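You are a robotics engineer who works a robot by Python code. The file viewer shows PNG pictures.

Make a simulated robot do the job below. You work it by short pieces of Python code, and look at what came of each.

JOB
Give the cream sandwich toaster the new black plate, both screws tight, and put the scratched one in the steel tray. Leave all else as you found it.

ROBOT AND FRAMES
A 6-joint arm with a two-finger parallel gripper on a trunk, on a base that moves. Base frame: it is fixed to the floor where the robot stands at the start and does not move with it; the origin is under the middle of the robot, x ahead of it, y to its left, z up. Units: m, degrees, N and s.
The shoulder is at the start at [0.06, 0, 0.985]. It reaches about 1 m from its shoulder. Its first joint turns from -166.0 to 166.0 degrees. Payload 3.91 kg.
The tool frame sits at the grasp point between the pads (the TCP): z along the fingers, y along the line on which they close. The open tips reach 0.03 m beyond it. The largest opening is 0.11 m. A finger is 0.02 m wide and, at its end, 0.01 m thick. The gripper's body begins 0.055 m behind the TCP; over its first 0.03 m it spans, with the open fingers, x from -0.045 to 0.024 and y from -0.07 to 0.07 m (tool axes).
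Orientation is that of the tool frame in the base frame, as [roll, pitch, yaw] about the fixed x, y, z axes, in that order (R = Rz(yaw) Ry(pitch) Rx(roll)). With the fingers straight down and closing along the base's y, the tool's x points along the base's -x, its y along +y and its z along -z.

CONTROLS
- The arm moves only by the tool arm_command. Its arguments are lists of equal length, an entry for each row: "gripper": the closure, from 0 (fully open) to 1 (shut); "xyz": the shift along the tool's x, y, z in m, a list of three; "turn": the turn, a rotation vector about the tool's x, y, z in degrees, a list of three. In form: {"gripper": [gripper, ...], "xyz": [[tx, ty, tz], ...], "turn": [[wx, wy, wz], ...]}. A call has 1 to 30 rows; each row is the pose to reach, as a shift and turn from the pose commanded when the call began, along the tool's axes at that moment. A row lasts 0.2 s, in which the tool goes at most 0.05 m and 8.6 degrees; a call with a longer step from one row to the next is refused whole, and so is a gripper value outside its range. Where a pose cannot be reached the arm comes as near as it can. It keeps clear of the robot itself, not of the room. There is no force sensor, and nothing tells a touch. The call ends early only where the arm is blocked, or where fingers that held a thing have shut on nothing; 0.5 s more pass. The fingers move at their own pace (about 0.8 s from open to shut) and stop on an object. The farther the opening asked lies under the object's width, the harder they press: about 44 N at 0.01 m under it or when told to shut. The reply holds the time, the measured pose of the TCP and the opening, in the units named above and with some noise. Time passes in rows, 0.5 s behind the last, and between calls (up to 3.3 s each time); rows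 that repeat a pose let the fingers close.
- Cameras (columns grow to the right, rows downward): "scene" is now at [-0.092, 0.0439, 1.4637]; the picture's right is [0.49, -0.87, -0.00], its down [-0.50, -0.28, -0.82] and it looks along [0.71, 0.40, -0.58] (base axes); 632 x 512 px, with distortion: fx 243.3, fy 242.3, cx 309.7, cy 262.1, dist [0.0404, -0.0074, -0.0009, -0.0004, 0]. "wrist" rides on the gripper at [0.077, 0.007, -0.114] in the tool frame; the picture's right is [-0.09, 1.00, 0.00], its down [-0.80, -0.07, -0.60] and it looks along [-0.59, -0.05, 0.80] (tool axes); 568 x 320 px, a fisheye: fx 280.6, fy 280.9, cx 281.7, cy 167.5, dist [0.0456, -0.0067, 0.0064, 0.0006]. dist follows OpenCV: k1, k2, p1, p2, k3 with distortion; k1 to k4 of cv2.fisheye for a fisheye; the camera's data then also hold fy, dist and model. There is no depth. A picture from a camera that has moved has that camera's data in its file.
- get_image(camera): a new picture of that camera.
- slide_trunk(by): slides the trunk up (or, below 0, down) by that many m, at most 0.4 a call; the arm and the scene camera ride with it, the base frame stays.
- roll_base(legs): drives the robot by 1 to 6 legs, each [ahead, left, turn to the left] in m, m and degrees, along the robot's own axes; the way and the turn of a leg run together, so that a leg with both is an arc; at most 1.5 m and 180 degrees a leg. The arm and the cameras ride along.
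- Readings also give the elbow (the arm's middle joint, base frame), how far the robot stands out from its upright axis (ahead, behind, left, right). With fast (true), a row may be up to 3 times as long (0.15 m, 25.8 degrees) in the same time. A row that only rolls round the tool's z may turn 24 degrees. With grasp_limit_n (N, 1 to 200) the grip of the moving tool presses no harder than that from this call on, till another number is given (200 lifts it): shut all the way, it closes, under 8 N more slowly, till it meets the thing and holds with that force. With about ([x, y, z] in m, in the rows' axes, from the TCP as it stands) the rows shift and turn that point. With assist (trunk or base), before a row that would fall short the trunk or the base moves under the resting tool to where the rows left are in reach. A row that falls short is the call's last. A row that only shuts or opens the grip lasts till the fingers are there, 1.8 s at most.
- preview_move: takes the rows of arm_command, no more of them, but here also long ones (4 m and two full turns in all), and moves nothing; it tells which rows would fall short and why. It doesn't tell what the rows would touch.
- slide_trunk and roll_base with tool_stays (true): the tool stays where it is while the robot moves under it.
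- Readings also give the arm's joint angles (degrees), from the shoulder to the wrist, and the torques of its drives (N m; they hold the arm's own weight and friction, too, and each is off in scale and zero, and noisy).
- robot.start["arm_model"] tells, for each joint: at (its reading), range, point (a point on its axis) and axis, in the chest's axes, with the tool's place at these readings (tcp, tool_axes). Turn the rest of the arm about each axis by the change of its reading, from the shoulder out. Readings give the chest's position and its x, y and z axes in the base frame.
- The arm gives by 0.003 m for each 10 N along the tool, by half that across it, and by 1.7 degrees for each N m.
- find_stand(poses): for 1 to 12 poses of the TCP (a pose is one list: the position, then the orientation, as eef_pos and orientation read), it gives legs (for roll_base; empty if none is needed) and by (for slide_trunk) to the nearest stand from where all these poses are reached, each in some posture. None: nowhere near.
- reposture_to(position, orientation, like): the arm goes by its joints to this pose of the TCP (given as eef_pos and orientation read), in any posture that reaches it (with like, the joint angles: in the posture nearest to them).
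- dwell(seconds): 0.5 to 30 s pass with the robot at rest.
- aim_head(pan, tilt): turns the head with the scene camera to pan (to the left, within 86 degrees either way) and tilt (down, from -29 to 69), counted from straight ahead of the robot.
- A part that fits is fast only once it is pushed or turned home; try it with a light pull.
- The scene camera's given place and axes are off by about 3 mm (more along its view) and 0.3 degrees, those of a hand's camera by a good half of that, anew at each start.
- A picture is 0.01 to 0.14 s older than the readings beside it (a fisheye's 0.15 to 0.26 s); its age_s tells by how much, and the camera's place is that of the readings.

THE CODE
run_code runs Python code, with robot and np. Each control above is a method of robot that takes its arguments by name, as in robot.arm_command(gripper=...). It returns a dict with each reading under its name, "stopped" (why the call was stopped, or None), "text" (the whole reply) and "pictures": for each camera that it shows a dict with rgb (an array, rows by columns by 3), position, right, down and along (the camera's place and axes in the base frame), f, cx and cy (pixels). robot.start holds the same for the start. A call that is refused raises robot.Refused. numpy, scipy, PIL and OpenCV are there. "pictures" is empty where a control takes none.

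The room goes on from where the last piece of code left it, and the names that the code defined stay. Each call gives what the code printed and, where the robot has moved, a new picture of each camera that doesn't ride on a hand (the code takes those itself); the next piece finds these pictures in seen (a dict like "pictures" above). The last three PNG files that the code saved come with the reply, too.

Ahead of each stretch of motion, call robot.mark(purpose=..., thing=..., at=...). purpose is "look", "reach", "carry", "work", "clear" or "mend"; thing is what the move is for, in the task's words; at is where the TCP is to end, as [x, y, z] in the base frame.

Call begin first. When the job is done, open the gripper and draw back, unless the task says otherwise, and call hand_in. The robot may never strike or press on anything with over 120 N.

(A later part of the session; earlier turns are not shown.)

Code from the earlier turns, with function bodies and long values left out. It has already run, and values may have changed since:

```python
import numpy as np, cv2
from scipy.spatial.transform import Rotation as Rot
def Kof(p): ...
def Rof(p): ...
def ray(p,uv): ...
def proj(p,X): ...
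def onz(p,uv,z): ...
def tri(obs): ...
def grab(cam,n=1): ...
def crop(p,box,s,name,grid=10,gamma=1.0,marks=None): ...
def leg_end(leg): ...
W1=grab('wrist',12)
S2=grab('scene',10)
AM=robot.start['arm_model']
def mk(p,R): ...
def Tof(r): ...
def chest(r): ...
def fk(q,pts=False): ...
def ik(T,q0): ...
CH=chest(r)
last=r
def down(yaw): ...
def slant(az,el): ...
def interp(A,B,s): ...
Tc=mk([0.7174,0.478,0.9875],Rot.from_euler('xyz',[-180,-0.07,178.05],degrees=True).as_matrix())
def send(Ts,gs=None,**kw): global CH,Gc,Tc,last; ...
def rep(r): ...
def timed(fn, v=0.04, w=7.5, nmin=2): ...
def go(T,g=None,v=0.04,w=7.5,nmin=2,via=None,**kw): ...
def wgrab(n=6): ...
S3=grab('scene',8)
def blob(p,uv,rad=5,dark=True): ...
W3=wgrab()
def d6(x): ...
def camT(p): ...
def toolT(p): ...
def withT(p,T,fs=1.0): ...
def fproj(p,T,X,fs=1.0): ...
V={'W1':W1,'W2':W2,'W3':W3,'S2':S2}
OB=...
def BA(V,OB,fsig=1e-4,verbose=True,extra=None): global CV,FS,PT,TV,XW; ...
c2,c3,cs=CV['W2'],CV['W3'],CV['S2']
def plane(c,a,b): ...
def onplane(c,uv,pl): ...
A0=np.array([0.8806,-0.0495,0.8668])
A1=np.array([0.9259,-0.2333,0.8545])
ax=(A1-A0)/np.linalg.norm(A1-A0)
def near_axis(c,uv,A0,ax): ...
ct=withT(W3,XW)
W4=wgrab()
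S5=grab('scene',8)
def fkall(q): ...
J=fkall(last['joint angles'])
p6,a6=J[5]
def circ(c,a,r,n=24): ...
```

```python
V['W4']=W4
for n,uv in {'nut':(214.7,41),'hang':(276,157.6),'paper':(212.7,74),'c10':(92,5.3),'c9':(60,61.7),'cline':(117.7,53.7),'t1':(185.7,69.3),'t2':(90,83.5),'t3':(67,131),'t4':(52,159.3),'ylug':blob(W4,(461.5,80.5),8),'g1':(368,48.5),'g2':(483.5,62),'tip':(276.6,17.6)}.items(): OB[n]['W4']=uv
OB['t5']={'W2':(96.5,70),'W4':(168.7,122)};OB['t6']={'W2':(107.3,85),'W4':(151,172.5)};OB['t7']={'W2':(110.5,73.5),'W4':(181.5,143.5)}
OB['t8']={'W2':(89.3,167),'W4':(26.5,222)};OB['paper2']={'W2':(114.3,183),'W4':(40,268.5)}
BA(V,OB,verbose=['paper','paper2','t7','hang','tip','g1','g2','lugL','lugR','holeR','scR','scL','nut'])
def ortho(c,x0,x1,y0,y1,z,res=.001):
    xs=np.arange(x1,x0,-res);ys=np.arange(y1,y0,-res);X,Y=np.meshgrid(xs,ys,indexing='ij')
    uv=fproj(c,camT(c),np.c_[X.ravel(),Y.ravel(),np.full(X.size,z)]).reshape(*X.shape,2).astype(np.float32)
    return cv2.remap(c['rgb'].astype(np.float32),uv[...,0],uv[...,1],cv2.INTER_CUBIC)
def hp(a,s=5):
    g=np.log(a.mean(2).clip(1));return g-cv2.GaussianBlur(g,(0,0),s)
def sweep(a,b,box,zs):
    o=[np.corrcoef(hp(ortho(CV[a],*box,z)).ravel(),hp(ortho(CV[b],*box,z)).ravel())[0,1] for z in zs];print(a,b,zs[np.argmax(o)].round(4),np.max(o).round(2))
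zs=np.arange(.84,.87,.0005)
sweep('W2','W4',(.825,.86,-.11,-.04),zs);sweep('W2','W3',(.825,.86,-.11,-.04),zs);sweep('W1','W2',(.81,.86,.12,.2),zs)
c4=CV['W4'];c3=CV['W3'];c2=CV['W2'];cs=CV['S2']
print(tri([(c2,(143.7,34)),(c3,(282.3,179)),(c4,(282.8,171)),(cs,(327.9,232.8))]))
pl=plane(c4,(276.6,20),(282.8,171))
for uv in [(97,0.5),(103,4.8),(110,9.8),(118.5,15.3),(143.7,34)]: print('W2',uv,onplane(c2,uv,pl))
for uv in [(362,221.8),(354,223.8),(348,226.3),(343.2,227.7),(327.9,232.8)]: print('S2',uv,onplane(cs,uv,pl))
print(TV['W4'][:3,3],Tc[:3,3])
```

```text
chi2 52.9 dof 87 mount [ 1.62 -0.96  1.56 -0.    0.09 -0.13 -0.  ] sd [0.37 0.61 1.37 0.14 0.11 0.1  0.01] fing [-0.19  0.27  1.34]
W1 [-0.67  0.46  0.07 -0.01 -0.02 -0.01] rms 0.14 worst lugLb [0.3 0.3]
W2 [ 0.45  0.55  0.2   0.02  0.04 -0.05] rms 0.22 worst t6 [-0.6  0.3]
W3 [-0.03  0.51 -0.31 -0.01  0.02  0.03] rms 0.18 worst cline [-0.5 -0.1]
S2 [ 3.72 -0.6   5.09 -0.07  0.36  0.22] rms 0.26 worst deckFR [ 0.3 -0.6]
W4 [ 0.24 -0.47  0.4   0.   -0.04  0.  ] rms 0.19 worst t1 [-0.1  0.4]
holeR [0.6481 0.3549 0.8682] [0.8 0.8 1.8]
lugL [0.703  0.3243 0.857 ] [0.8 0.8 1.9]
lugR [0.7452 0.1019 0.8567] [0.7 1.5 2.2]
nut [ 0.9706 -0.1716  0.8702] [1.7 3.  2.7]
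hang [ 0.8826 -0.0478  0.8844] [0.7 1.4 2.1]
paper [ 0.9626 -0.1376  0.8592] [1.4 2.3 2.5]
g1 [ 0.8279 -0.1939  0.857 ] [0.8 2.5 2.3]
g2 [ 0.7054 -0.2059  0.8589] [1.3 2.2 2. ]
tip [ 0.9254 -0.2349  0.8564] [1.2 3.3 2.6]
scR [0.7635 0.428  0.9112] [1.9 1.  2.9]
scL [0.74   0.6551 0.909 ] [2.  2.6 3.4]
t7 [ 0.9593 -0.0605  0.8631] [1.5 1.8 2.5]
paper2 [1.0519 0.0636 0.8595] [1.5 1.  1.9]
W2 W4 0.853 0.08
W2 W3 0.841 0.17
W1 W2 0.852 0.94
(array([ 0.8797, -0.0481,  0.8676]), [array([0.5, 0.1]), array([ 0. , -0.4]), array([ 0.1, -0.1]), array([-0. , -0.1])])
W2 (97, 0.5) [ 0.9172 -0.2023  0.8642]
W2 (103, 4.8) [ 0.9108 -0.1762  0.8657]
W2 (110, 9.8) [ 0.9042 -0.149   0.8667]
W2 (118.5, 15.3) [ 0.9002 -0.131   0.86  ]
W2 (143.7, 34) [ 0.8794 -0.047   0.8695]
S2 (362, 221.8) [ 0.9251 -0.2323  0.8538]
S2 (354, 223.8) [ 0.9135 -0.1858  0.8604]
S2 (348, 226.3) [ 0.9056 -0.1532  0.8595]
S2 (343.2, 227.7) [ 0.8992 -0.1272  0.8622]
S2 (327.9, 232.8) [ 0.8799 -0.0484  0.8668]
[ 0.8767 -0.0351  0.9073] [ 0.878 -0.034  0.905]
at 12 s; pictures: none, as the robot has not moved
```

```python
ZB=0.8525
G1=mk([0.8793,-0.0410,0.876],slant(-76.2,26.5))
r=go(G1,v=0.015)
W5=wgrab()
r=send([G1],[1.0])
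W6=wgrab();crop(W5,(130,0,430,220),4,'a.png',grid=10);crop(W6,(130,0,430,220),4,'b.png',grid=10)
print(toolT(W5)[:3,3],toolT(W6)[:3,3])
```

```text
t 12.9 pos [0.8773, -0.0415, 0.8768] err mm [-2.  -0.5  0.8] deg [-0.11  0.02 -0.19] gap 0.0567 
   q [27.7, 61.8, 0.0, 77.3, -98.0, 47.7, -46.3] tau [0.33, -40.99, 2.67, -4.92, -0.45, 0.61, -0.03] chest z 0.985 
t 13.9 pos [0.8774, -0.0411, 0.8768] err mm [-1.9 -0.1  0.8] deg [-0.13  0.11 -0.17] gap 0.0325 
   q [27.7, 61.8, 0.0, 77.3, -97.8, 47.6, -46.5] tau [0.17, -39.31, 2.2, -4.83, -0.45, 0.71, -0.03] chest z 0.985 
[ 0.8779 -0.0431  0.8779] [ 0.878  -0.0427  0.8778]
at 14 s; pictures: scene, a.png, b.png
```

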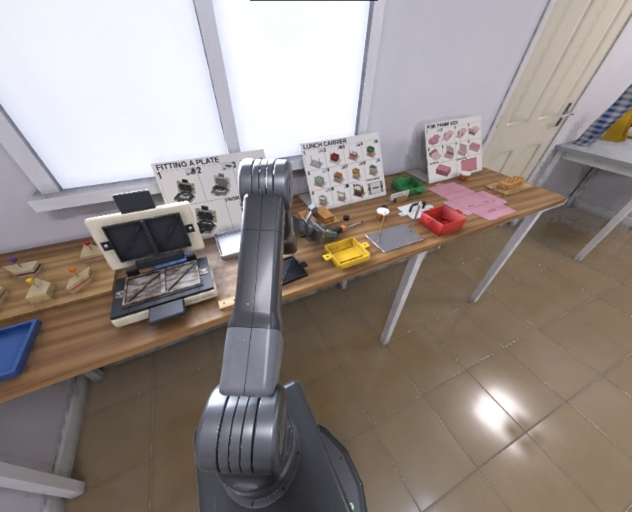

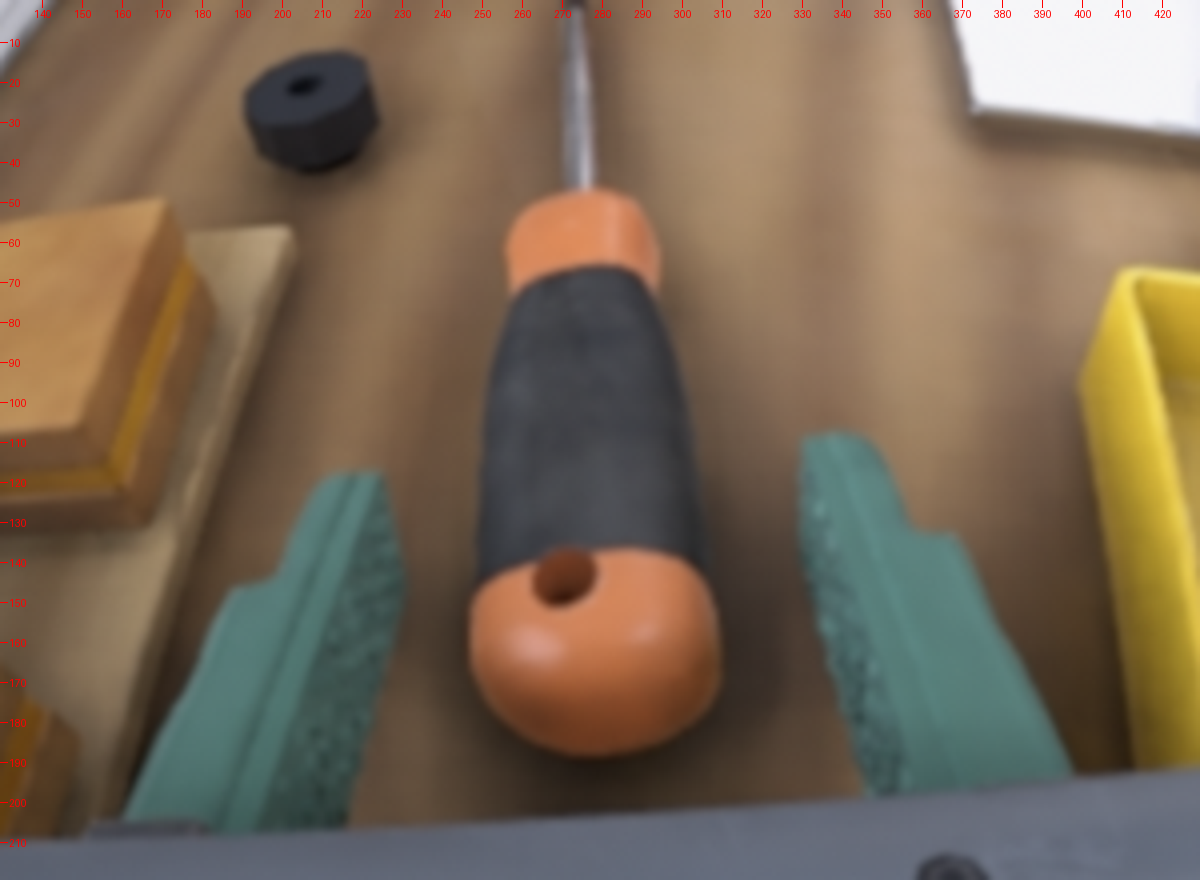

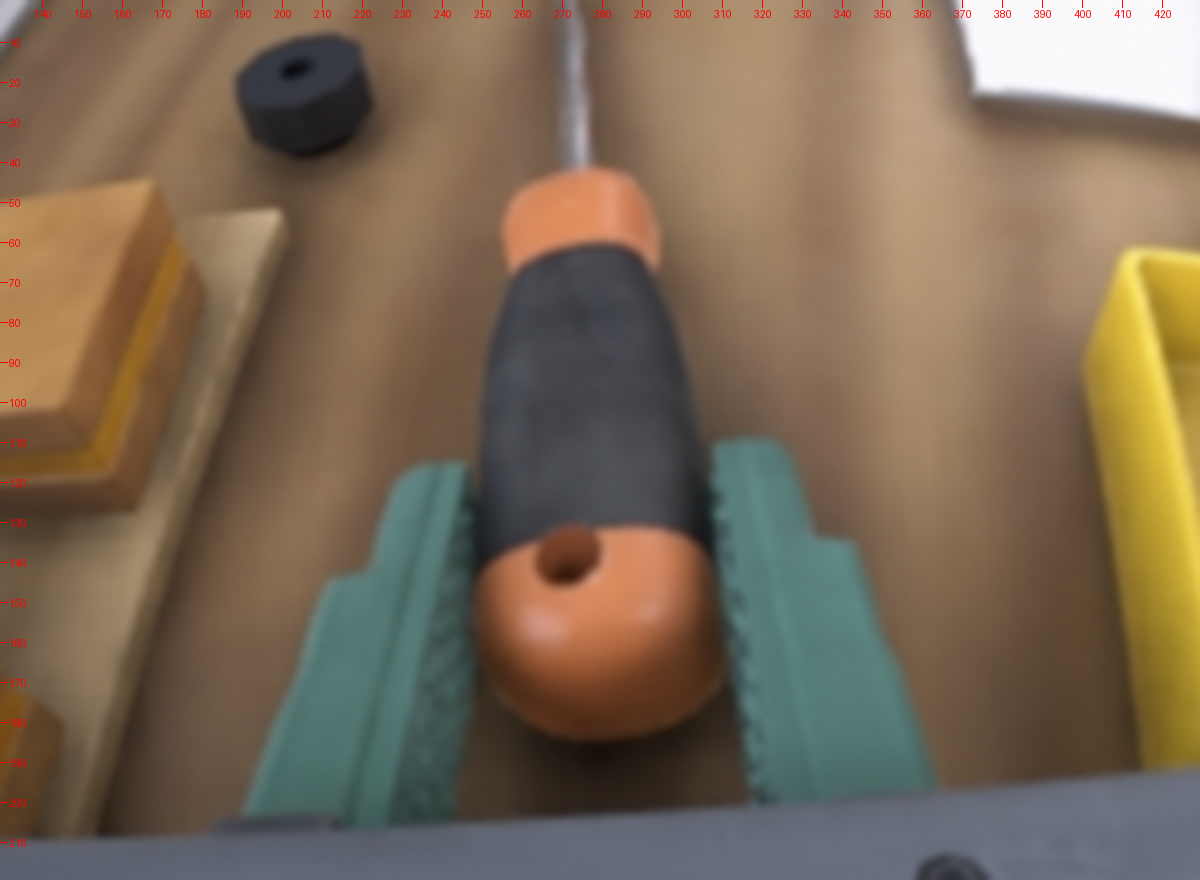

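```python
def wcam(W): return withT(W,toolT(W)@XW)
W7=wgrab()
for W in (W5,W6,W7): print(proj(wcam(W),[PT[n] for n in ['nut','paper','t1','t5','g1','ylug']]).round(1).tolist(),W['age_s'], blob(W,(204,18),6))
for i in range(3):
    r=robot.get_image(camera='wrist');print(r['text'],r['taken'],r['pictures']['wrist']['age_s'],r['pictures']['wrist']['position'])
crop(W5,(0,0,568,320),2,'a.png',grid=50);crop(W7,(0,0,568,320),2,'b.png',grid=50)
```

```text
[[203.5, 17.2], [200.5, 52.4], [167.7, 45.1], [145.2, 102.6], [374.3, 24.6], [480.2, 58.8]] 0.239 [205.3542  21.0815]
[[203.7, 16.6], [200.7, 51.7], [168.0, 44.4], [145.6, 101.9], [374.4, 24.3], [480.1, 58.6]] 0.24 [203.4049  16.8635]
[[203.7, 16.6], [200.7, 51.7], [168.0, 44.4], [145.6, 101.9], [374.4, 24.3], [480.1, 58.6]] 0.24 [203.4126  16.8644]
taken  0.24 [0.8556 0.0209 0.998 ]
taken  0.24 [0.8556 0.0209 0.998 ]
taken  0.24 [0.8556 0.0209 0.998 ]
at 14 s; pictures: a.png, b.png
```

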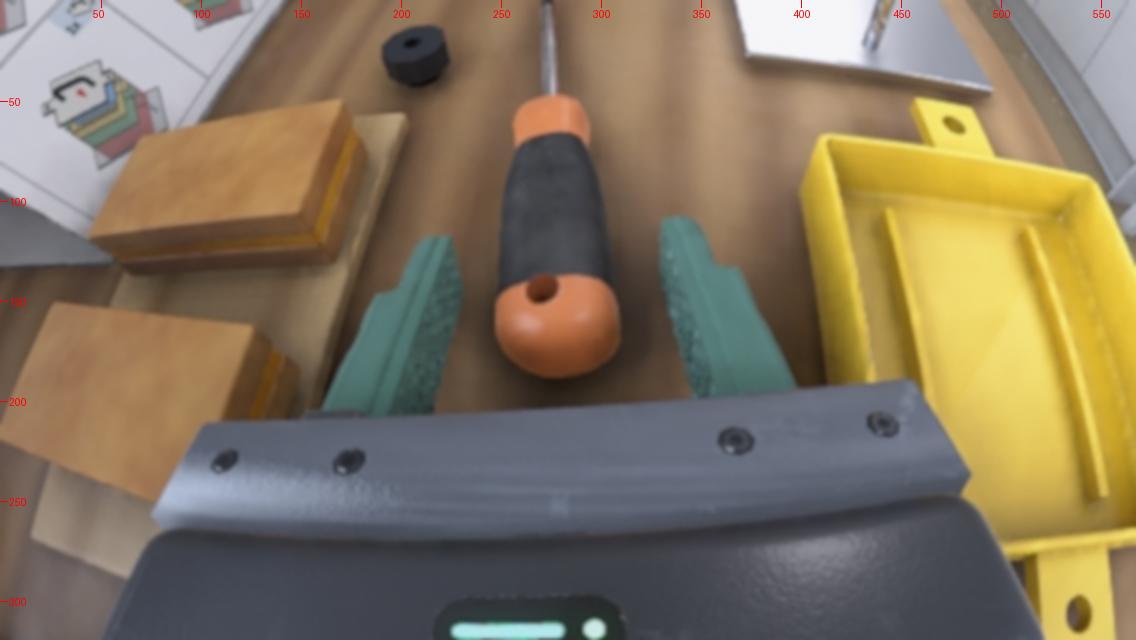

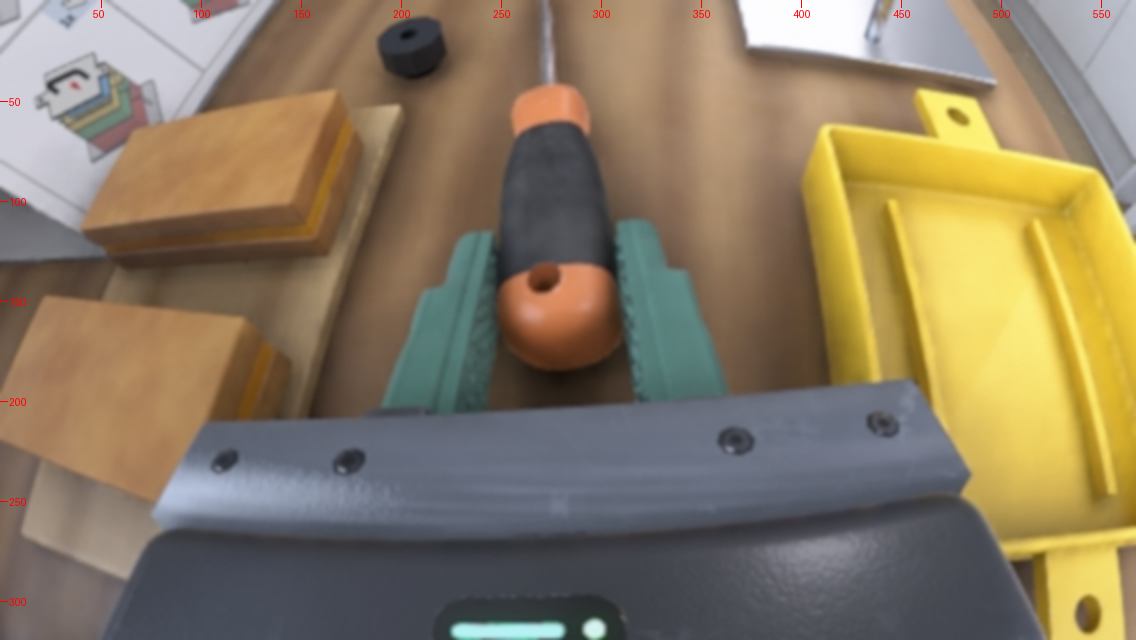

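```python
Ti=np.linalg.inv(toolT(W6))
CAP0=np.array([0.8797,-0.048,0.8678]);TIP0=np.array([0.9254,-0.2349,0.8565])
capT=(Ti@np.r_[CAP0,1])[:3];tipT=(Ti@np.r_[TIP0,1])[:3];sT=(tipT-capT)/np.linalg.norm(tipT-capT);al=np.degrees(np.arctan2(sT[0],sT[2]))
print(capT,tipT,sT,al,np.linalg.norm(tipT-capT))
def timed(fn,v=0.04,w=7.5,nmin=2,tail=(0.55,0.15,0.01)):
    ss=np.linspace(0,1,201);P=[fn(s) for s in ss]
    c=np.r_[0,np.cumsum([max(np.linalg.norm(b[:3,3]-a[:3,3])/v,np.degrees(Rot.from_matrix(a[:3,:3].T@b[:3,:3]).magnitude())/w,1e-9) for a,b in zip(P,P[1:])])]
    n=max(1,nmin-len(tail))
    while True:
        wts=np.r_[np.minimum(1,np.arange(1,n+1)/2.5),tail]
        if wts.sum()>=c[-1]: break
        n+=1
    return [fn(s) for s in np.interp(np.cumsum(wts)/wts.sum()*c[-1],c,ss)]
def bez(pts,s):
    pts=[np.array(p,float) for p in pts]
    while len(pts)>1: pts=[a*(1-s)+b*s for a,b in zip(pts,pts[1:])]
    return pts[0]
def at(pt_tool,X,R): return mk(np.array(X)-R@pt_tool,R)
def pw(T,p): return T[:3,:3]@p+T[:3,3]
def ptpath(A,B,pt,via=(),rs=lambda s:s):
    def fn(s): return at(pt,bez([pw(A,pt),*via,pw(B,pt)],s),interp(A,B,rs(s))[:3,:3])
    return fn
def check(Ts,pt=None,every=2):
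    q=last['joint angles']
    for i,T in enumerate(Ts):
        q,e=ik(T,q)
        if i%every==0 or i==len(Ts)-1 or e>1e-3: print(i,q.round(0),round(e,4),T[:3,3].round(3),'' if pt is None else pw(T,pt).round(3))
def Ry(a): return Rot.from_euler('y',a,degrees=True).as_matrix()
tipT[1]=0
SP=np.array([0.80,0.355])
B=at(tipT,[*SP,ZB+0.012],down(186)@Ry(-al))
Ts=timed(ptpath(Tc.copy(),B,tipT,via=[[0.92,-0.22,1.0],[0.80,0.33,0.99]],rs=lambda s:s*s*(3-2*s)),v=0.04,w=8)
check(Ts,tipT)
```

```text
[-0.0065 -0.0004  0.0095] [ 0.0688 -0.0008  0.1869] [ 0.3909 -0.002   0.9204] 23.011682747414643 0.19273761957645943
0 [ 27.  61.   0.  77. -96.  48. -48.] 0.0 [ 0.879 -0.038  0.891] [ 0.925 -0.23   0.869]
2 [ 22.  55.   0.  76. -80.  51. -56.] 0.0 [0.884 0.002 0.948] [ 0.916 -0.192  0.911]
4 [ 16.  50.   0.  70. -61.  59. -60.] 0.0 [0.892 0.059 1.   ] [ 0.902 -0.13   0.938]
6 [ 11.  47.   0.  62. -46.  69. -59.] 0.0 [0.897 0.116 1.047] [ 0.886 -0.059  0.953]
8 [  8.  44.   0.  56. -35.  78. -53.] 0.0 [0.896 0.166 1.085] [0.87  0.013 0.96 ]
10 [  6.  41.   0.  53. -25.  82. -44.] 0.0 [0.887 0.209 1.113] [0.855 0.085 0.961]
12 [  5.  36.   0.  55. -16.  82. -32.] 0.0 [0.87  0.247 1.13 ] [0.839 0.157 0.955]
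14 [  3.  29.   0.  62.  -9.  76. -20.] 0.0 [0.845 0.284 1.133] [0.824 0.23  0.943]
16 [ 1. 23.  0. 75. -3. 64. -7.] 0.0 [0.812 0.324 1.115] [0.809 0.306 0.916]
18 [-2. 20.  0. 86. -1. 51.  2.] 0.0 [0.791 0.353 1.069] [0.8   0.353 0.871]
20 [-2. 21.  0. 86. -1. 50.  2.] 0.0 [0.79  0.354 1.063] [0.8   0.355 0.864]
at 14 s; pictures: none, as the robot has not moved
```

```python
robot.mark(purpose='carry',thing="the screwdriver",at=B[:3,3].tolist())
r=send(Ts)
W8=wgrab();crop(W8,(0,0,568,320),2,'a.png',grid=50)
crop(W8,(130,0,430,220),4,'b.png',grid=10)
```

```text
t 19.0 pos [0.7906, 0.3532, 1.0637] err mm [ 0.2 -0.8  0.3] deg [-0.12  0.3   0.16] gap 0.0325 
   q [-1.5, 20.7, 0.0, 86.2, -0.7, 50.4, 1.7] tau [-0.2, -23.03, 2.11, -7.84, -0.78, -0.46, -0.1] chest z 0.9845
at 19 s; pictures: scene, a.png, b.png
```

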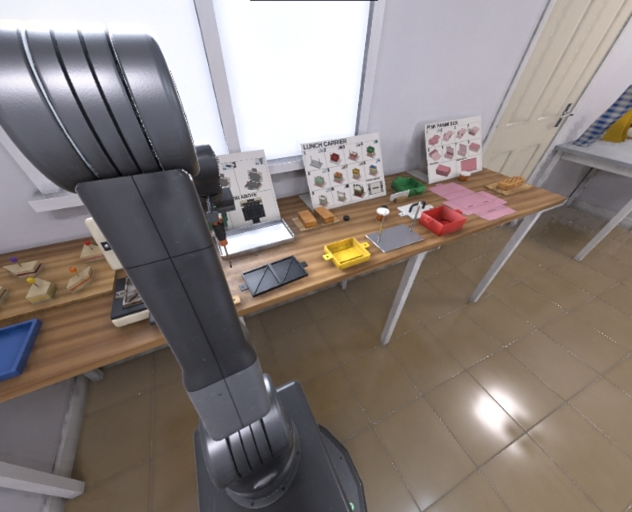

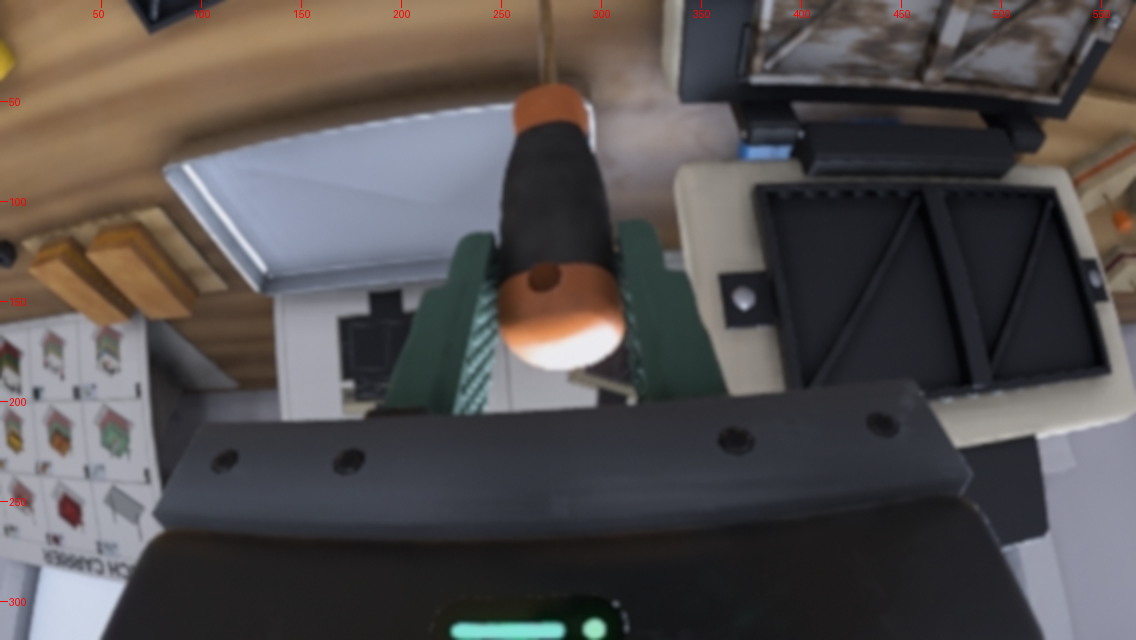

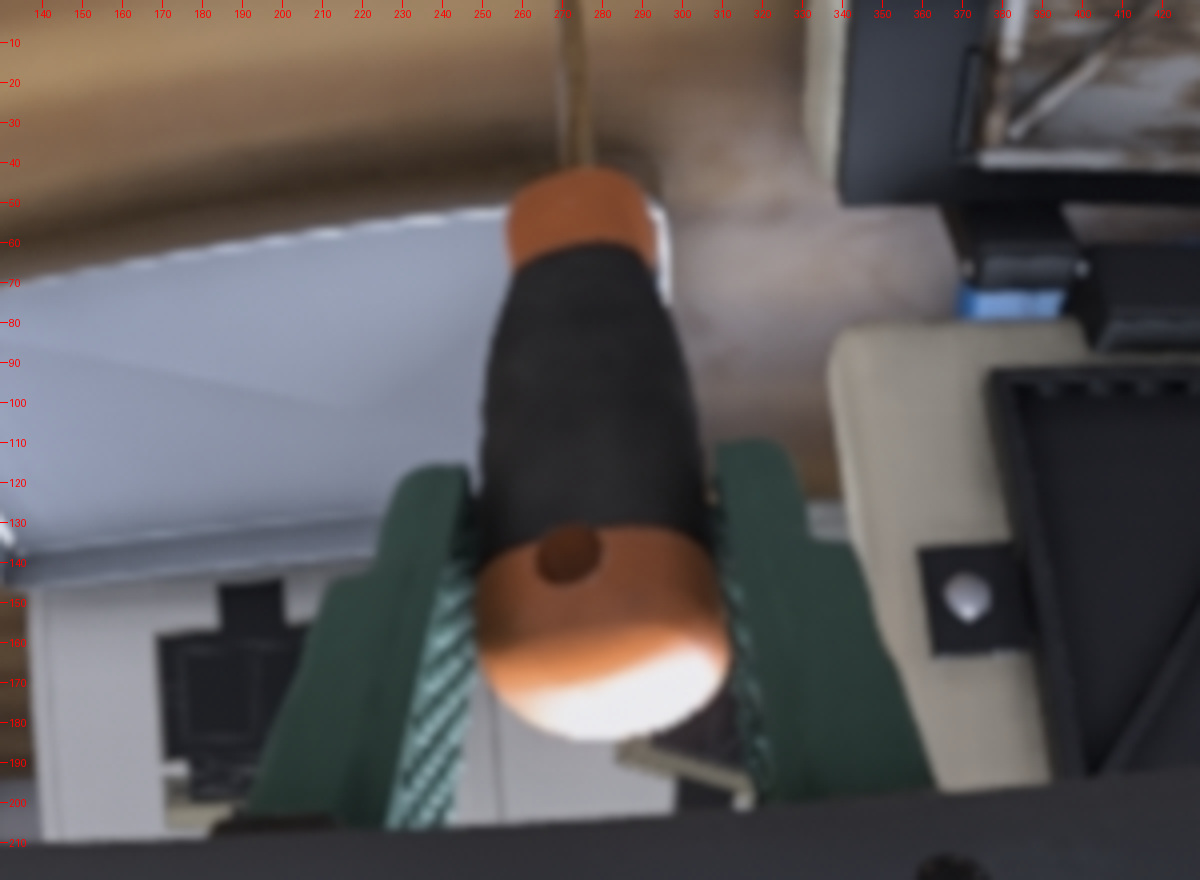

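```python
ES=np.linalg.inv(camT(S2))@TV['S2']
def scam(S): return withT(S,camT(S)@ES)
S6=grab('scene',8);c=scam(S6);T=toolT(W8)
m=proj(c,[pw(T,tipT),pw(T,capT),pw(T,capT+sT*.09)]);print(m)
crop(S6,(200,205,255,280),14,'a.png',grid=5,marks=m,gamma=.7)
```

```text
[[230.0436 267.832 ]
 [215.6319 220.2056]
 [223.1106 244.4072]]
at 19 s; pictures: a.png
```

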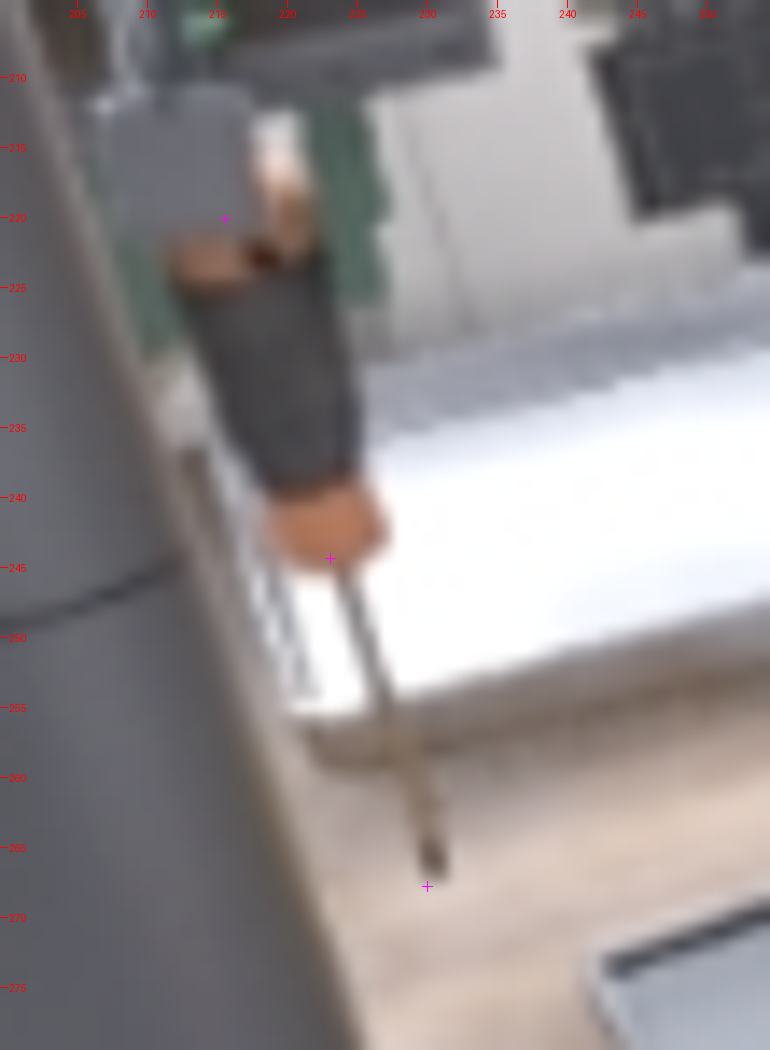

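```python
Pv=np.array([-0.0035,0,0.017]);A=Tc.copy();P0=pw(A,Pv)
E=at(Pv,P0-[0,0,0.022],down(186));E[:2,3]=SP+[-0.0008,0]
print(P0,pw(E,Pv))
A1_=A.copy();A1_[2,3]-=0.017
Ts=[interp(A,A1_,s) for s in (.3,.65,.9,1)]
f=ptpath(A1_,E,Pv);Ts+=[f(s) for s in (.06,.2,.38,.56,.74,.88,.97,1)]
for dz in (.002,.0035,.004):
    T=E.copy();T[2,3]-=dz;Ts.append(T)
robot.mark(purpose='work',thing="the screwdriver (bring it in line with the hand)",at=Ts[-1][:3,3].tolist())
r=send(Ts,grasp_limit_n=5)
W9=wgrab();crop(W9,(0,0,568,320),2,'a.png',grid=50)
T=toolT(W9);m=proj(wcam(W9),[[T[0,3],T[1,3],ZB]]);print(T[:3,3],m)
crop(W9,(200,20,360,220),5,'b.png',grid=10,marks=m,gamma=.7)
```

```text
[0.8002 0.355  1.0491] [0.8027 0.3554 1.0271]
t 22.4 pos [0.7982, 0.3543, 1.0416] err mm [-1.  -0.7  1.5] deg [-0.1  -0.01 -0.2 ] gap 0.0326 
   q [-1.3, 31.8, 0.0, 71.1, -0.1, 77.2, 1.6] tau [-0.55, -27.81, 2.68, -6.07, -0.64, 0.07, -0.05] chest z 0.9845 
[0.7984 0.3527 1.0425] [280.2015  58.0712]
at 22 s; pictures: scene, a.png, b.png
```

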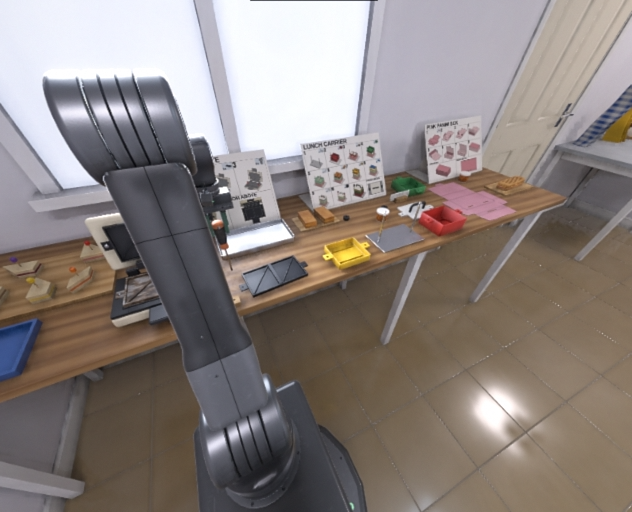

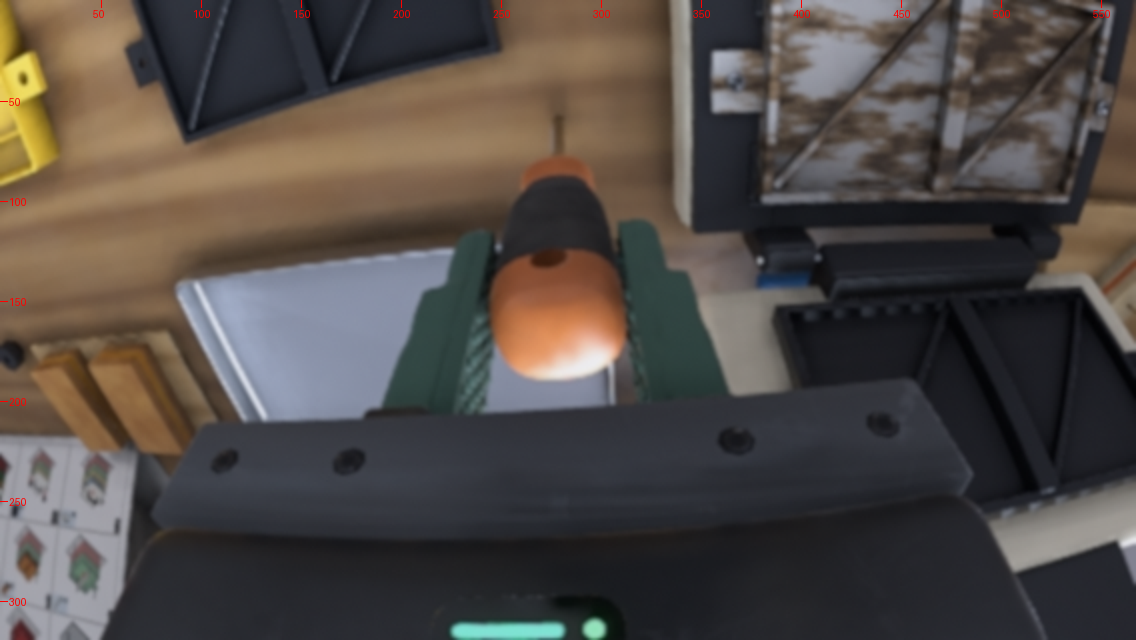

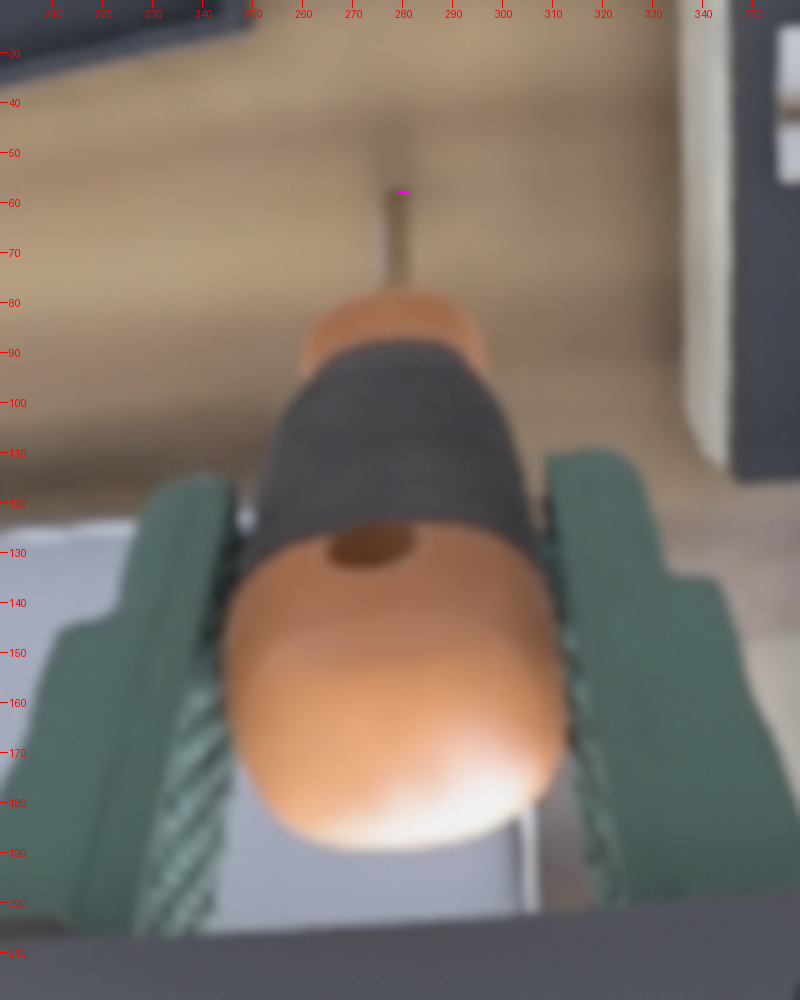

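```python
W9=wgrab(10)
crop(W9,(345,10,400,70),16,'a.png',grid=5,gamma=.8)
crop(W9,(530,30,568,75),18,'b.png',grid=5,gamma=.8)
names=['lugR','pBR','nut','paper2','t8','t4','t6','c9','c10','scR','scL']
m=proj(wcam(W9),[PT[n] for n in names]);print(dict(zip(names,m.round(1).tolist())))
crop(W9,(0,0,260,260),4,'c.png',grid=10,gamma=.8,marks=m)
ct=withT(W9,XW)
print('hang',onz(ct,(273.7,128.5),-0.001),'tip',onz(ct,(278.8,58.3),0.19))
```

```text
{'lugR': [69.2, 31.0], 'pBR': [91.2, 71.7], 'nut': [2.4, 180.3], 'paper2': [112.4, 217.1], 't8': [91.4, 227.5], 't4': [70.3, 226.3], 't6': [42.5, 183.0], 'c9': [45.9, 246.9], 'c10': [21.8, 249.8], 'scR': [367.3, 40.3], 'scL': [551.5, 53.7]}
hang [ 0.0167 -0.0002 -0.001 ] tip [-0.0004 -0.0012  0.19  ]
at 22 s; pictures: a.png, b.png, c.png
```

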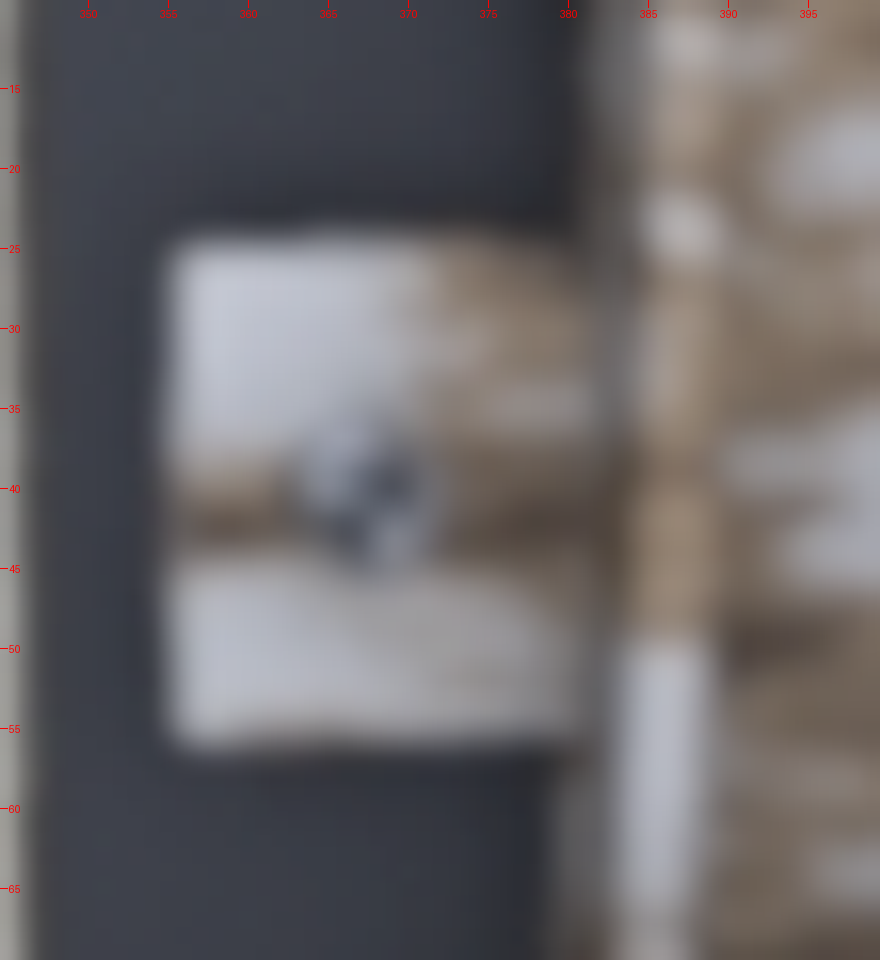

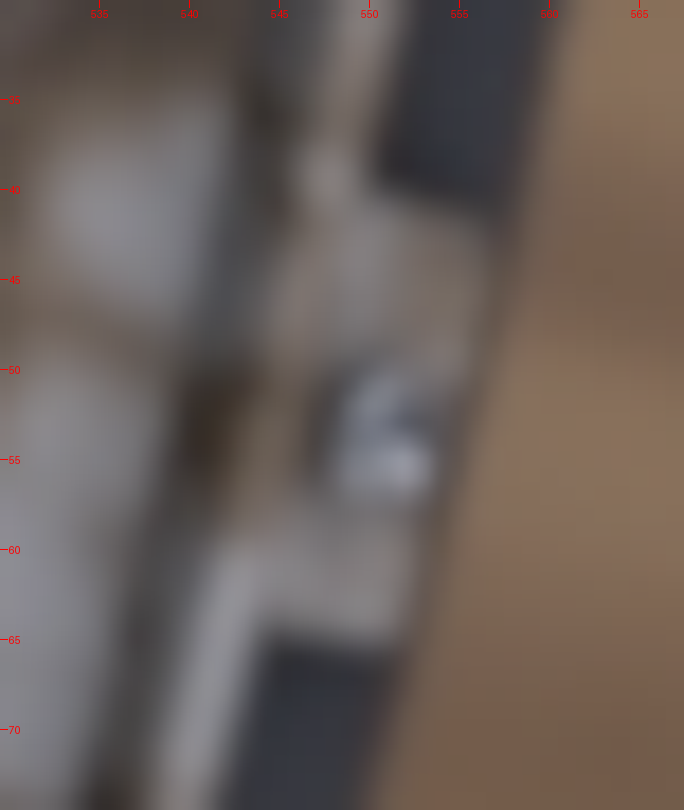

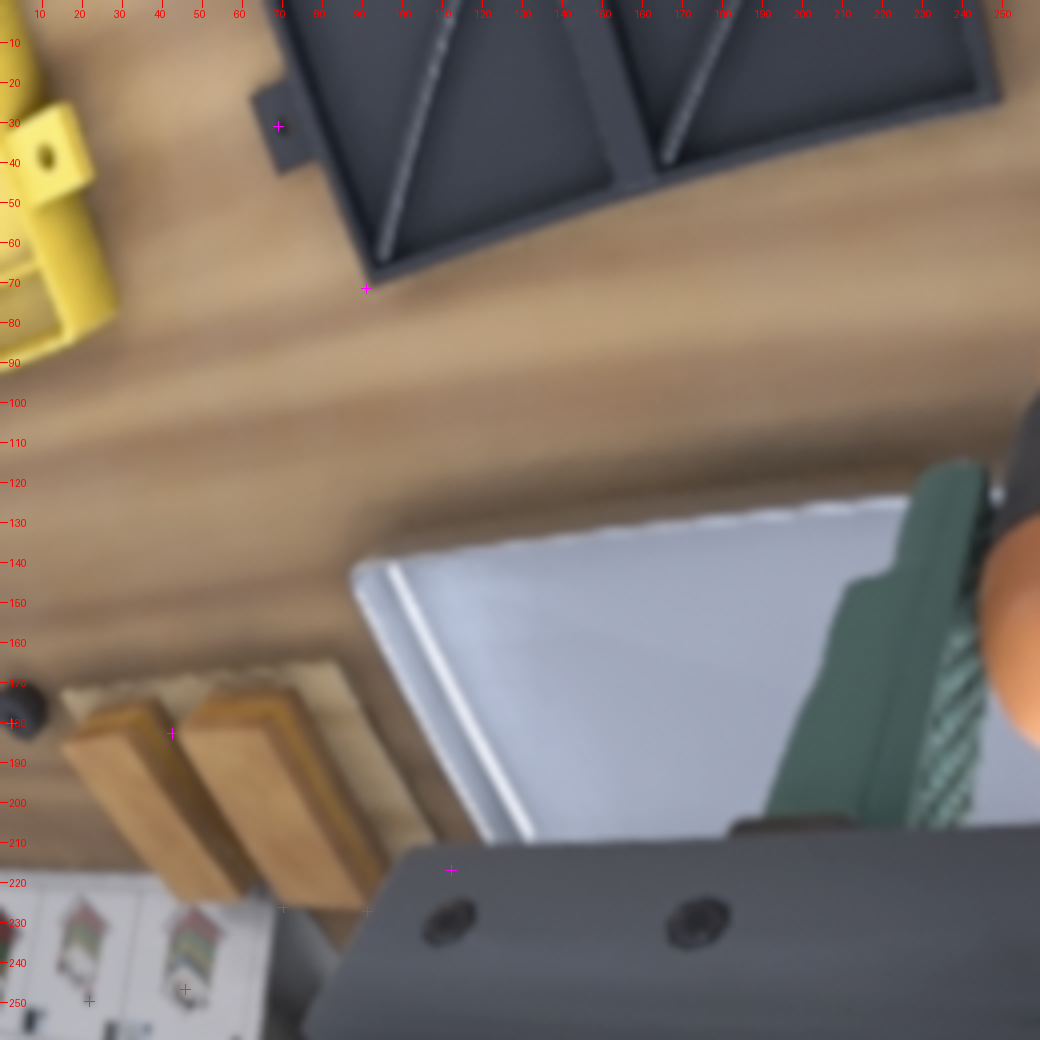

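```python
V['W9']=W9
for n,uv in {'scR':(367.6,40.4),'scL':(551,53.6),'pBR':(92.3,71.3),'t8':(92.3,227),'t4':(70.7,225.5),'t6':(44,181.5),'t1':(14.5,186.5),'paper':(14.5,172.5)}.items(): OB[n]['W9']=uv
OB['oRf']={'W1':(211,141.3),'W9':(355,24.3)};OB['oRb']={'W1':(222.7,170.3),'W9':(355,56.7)}
OB['oLf']={'W1':(496.3,91),'W9':(557.3,41.7)};OB['oLb']={'W1':(492.3,120.3),'W9':(551.5,66)}
OB['pBL']={'W1':(137.5,139.5),'W9':(250.3,24.7),'S2':(242.5,272.7)}
def extra(P):
    z=lambda a,b:(P[a][2]-P[b][2])/0.0004
    return np.array([z('scR','scL'),z('oRf','oRb'),z('oRf','oLf'),z('oRb','oLb'),z('pFL','pBR'),z('pFL','pBL'),z('lugL','lugR'),z('lugL','lugLf'),z('lugL','lugLb'),z('paper','paper2'),z('t1','t3'),z('t4','t6'),z('g1','g2'),z('holeR','holeL')])
BA(V,OB,verbose=['scR','scL','oRf','oRb','oLf','oLb','pFL','pBL','pBR','lugL','lugR','holeR','holeL','deckFR','deckFL','tip','hang'],extra=extra)
print((PT['oRf']+PT['oRb'])/2,(PT['oLf']+PT['oLb'])/2,np.linalg.norm(PT['scR']-PT['scL']),np.linalg.norm(PT['lugR']-PT['lugL']),TV['W9'][:3,3])
sweep('W1','W2',(.81,.86,.12,.2),zs);sweep('W9','W2',(.81,.87,.02,.2),zs);sweep('W9','W1',(.81,.86,.05,.2),zs)
ct=withT(W9,XW);print(onz(ct,(278.8,58.3),0.19))
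```

```text
chi2 86.2 dof 124 mount [ 1.44 -0.53  0.61 -0.01  0.15 -0.16 -0.  ] sd [0.3  0.55 1.26 0.12 0.09 0.09 0.01] fing [-0.17 -0.33  1.44]
W1 [-0.71  0.92  0.54  0.02 -0.02 -0.02] rms 0.18 worst pBL [0.4 0.1]
W2 [ 0.19  0.73  0.31 -0.    0.04 -0.02] rms 0.22 worst t8 [ 0.6 -0. ]
W3 [-0.21  0.49 -0.33 -0.01  0.01  0.03] rms 0.22 worst cline [-0.6 -0.1]
S2 [ 2.47 -0.59  5.44 -0.05  0.36  0.2 ] rms 0.35 worst pBL [-1.1  0.4]
W4 [ 0.17 -0.46  0.34  0.01 -0.05  0.  ] rms 0.22 worst t6 [0.5 0.2]
W9 [ 0.12 -0.89 -0.91 -0.01  0.   -0.05] rms 0.3 worst pBL [-0.7 -0.2]
holeR [0.6481 0.3557 0.8693] [0.8 0.7 1.7]
holeL [0.6448 0.3851 0.8693] [0.8 0.7 1.7]
lugL [0.7029 0.325  0.8577] [0.8 0.7 1.7]
lugR [0.7452 0.1028 0.8577] [0.7 1.2 1.7]
pFL [0.65   0.3003 0.8642] [0.8 0.7 1.6]
pBR [0.7982 0.1271 0.8642] [0.7 1.  1.7]
hang [ 0.8824 -0.0469  0.8849] [0.7 1.3 2. ]
tip [ 0.9249 -0.2332  0.8576] [1.1 3.1 2.5]
scR [0.7638 0.4282 0.9106] [0.9 0.6 1.7]
scL [0.7392 0.6546 0.9105] [1.2 1.4 1.7]
deckFR [0.6881 0.4043 0.9039] [1.  1.  2.4]
deckFL [0.6596 0.6609 0.9059] [1.1 1.8 2.4]
oRf [0.7506 0.4163 0.9063] [0.9 0.6 1.7]
oRb [0.7805 0.4194 0.9064] [0.9 0.6 1.7]
oLf [0.7242 0.6637 0.9063] [1.1 1.5 1.7]
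oLb [0.7533 0.6677 0.9063] [1.2 1.5 1.7]
pBL [0.7603 0.3208 0.8643] [0.8 0.7 1.7]
[0.7656 0.4179 0.9063] [0.7388 0.6657 0.9063] 0.2277476101207644 0.22611369526176772 [0.7984 0.3518 1.0435]
W1 W2 0.853 0.94
W9 W2 0.857 0.97
W9 W1 0.852 0.98
[-0.0005 -0.0012  0.19  ]
at 22 s; pictures: none, as the robot has not moved
```

```python
import time
def grabf(cam,n):
    return np.mean([robot.get_image(camera=cam)['pictures'][cam]['rgb'].astype(float) for i in range(n)],0)
t0=time.time();F9=grabf('wrist',30);print(time.time()-t0)
a=robot.get_image(camera='wrist')['pictures']['wrist']['rgb'];print((a-F9).std())
def deconv(F,sig=1.15,k=0.003):
    L=(F/255)**2.2;P=np.pad(L,((16,16),(16,16),(0,0)),mode='reflect')
    fy=np.fft.fftfreq(P.shape[0])[:,None];fx=np.fft.fftfreq(P.shape[1])[None,:];Hh=np.exp(-2*np.pi**2*sig**2*(fx**2+fy**2))
    O=np.real(np.fft.ifft2(np.fft.fft2(P,axes=(0,1))*(Hh*(1+k)/(Hh**2+k))[...,None],axes=(0,1)))[16:-16,16:-16]
    return (np.clip(O,0,1)**(1/2.2)*255).astype(np.uint8)
crop({'rgb':deconv(F9,1.1,.001)},(345,15,395,65),18,'a.png',grid=5)
crop({'rgb':deconv(W1['rgb'].astype(float),1.1,.002)},(205,132,255,178),18,'b.png',grid=5)
crop({'rgb':deconv(W3['rgb'].astype(float),1.1,.003)},(250,28,285,70),22,'c.png',grid=5)
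```

```text
9.62944769859314
2.2413763999016227
at 22 s; pictures: a.png, b.png, c.png
```

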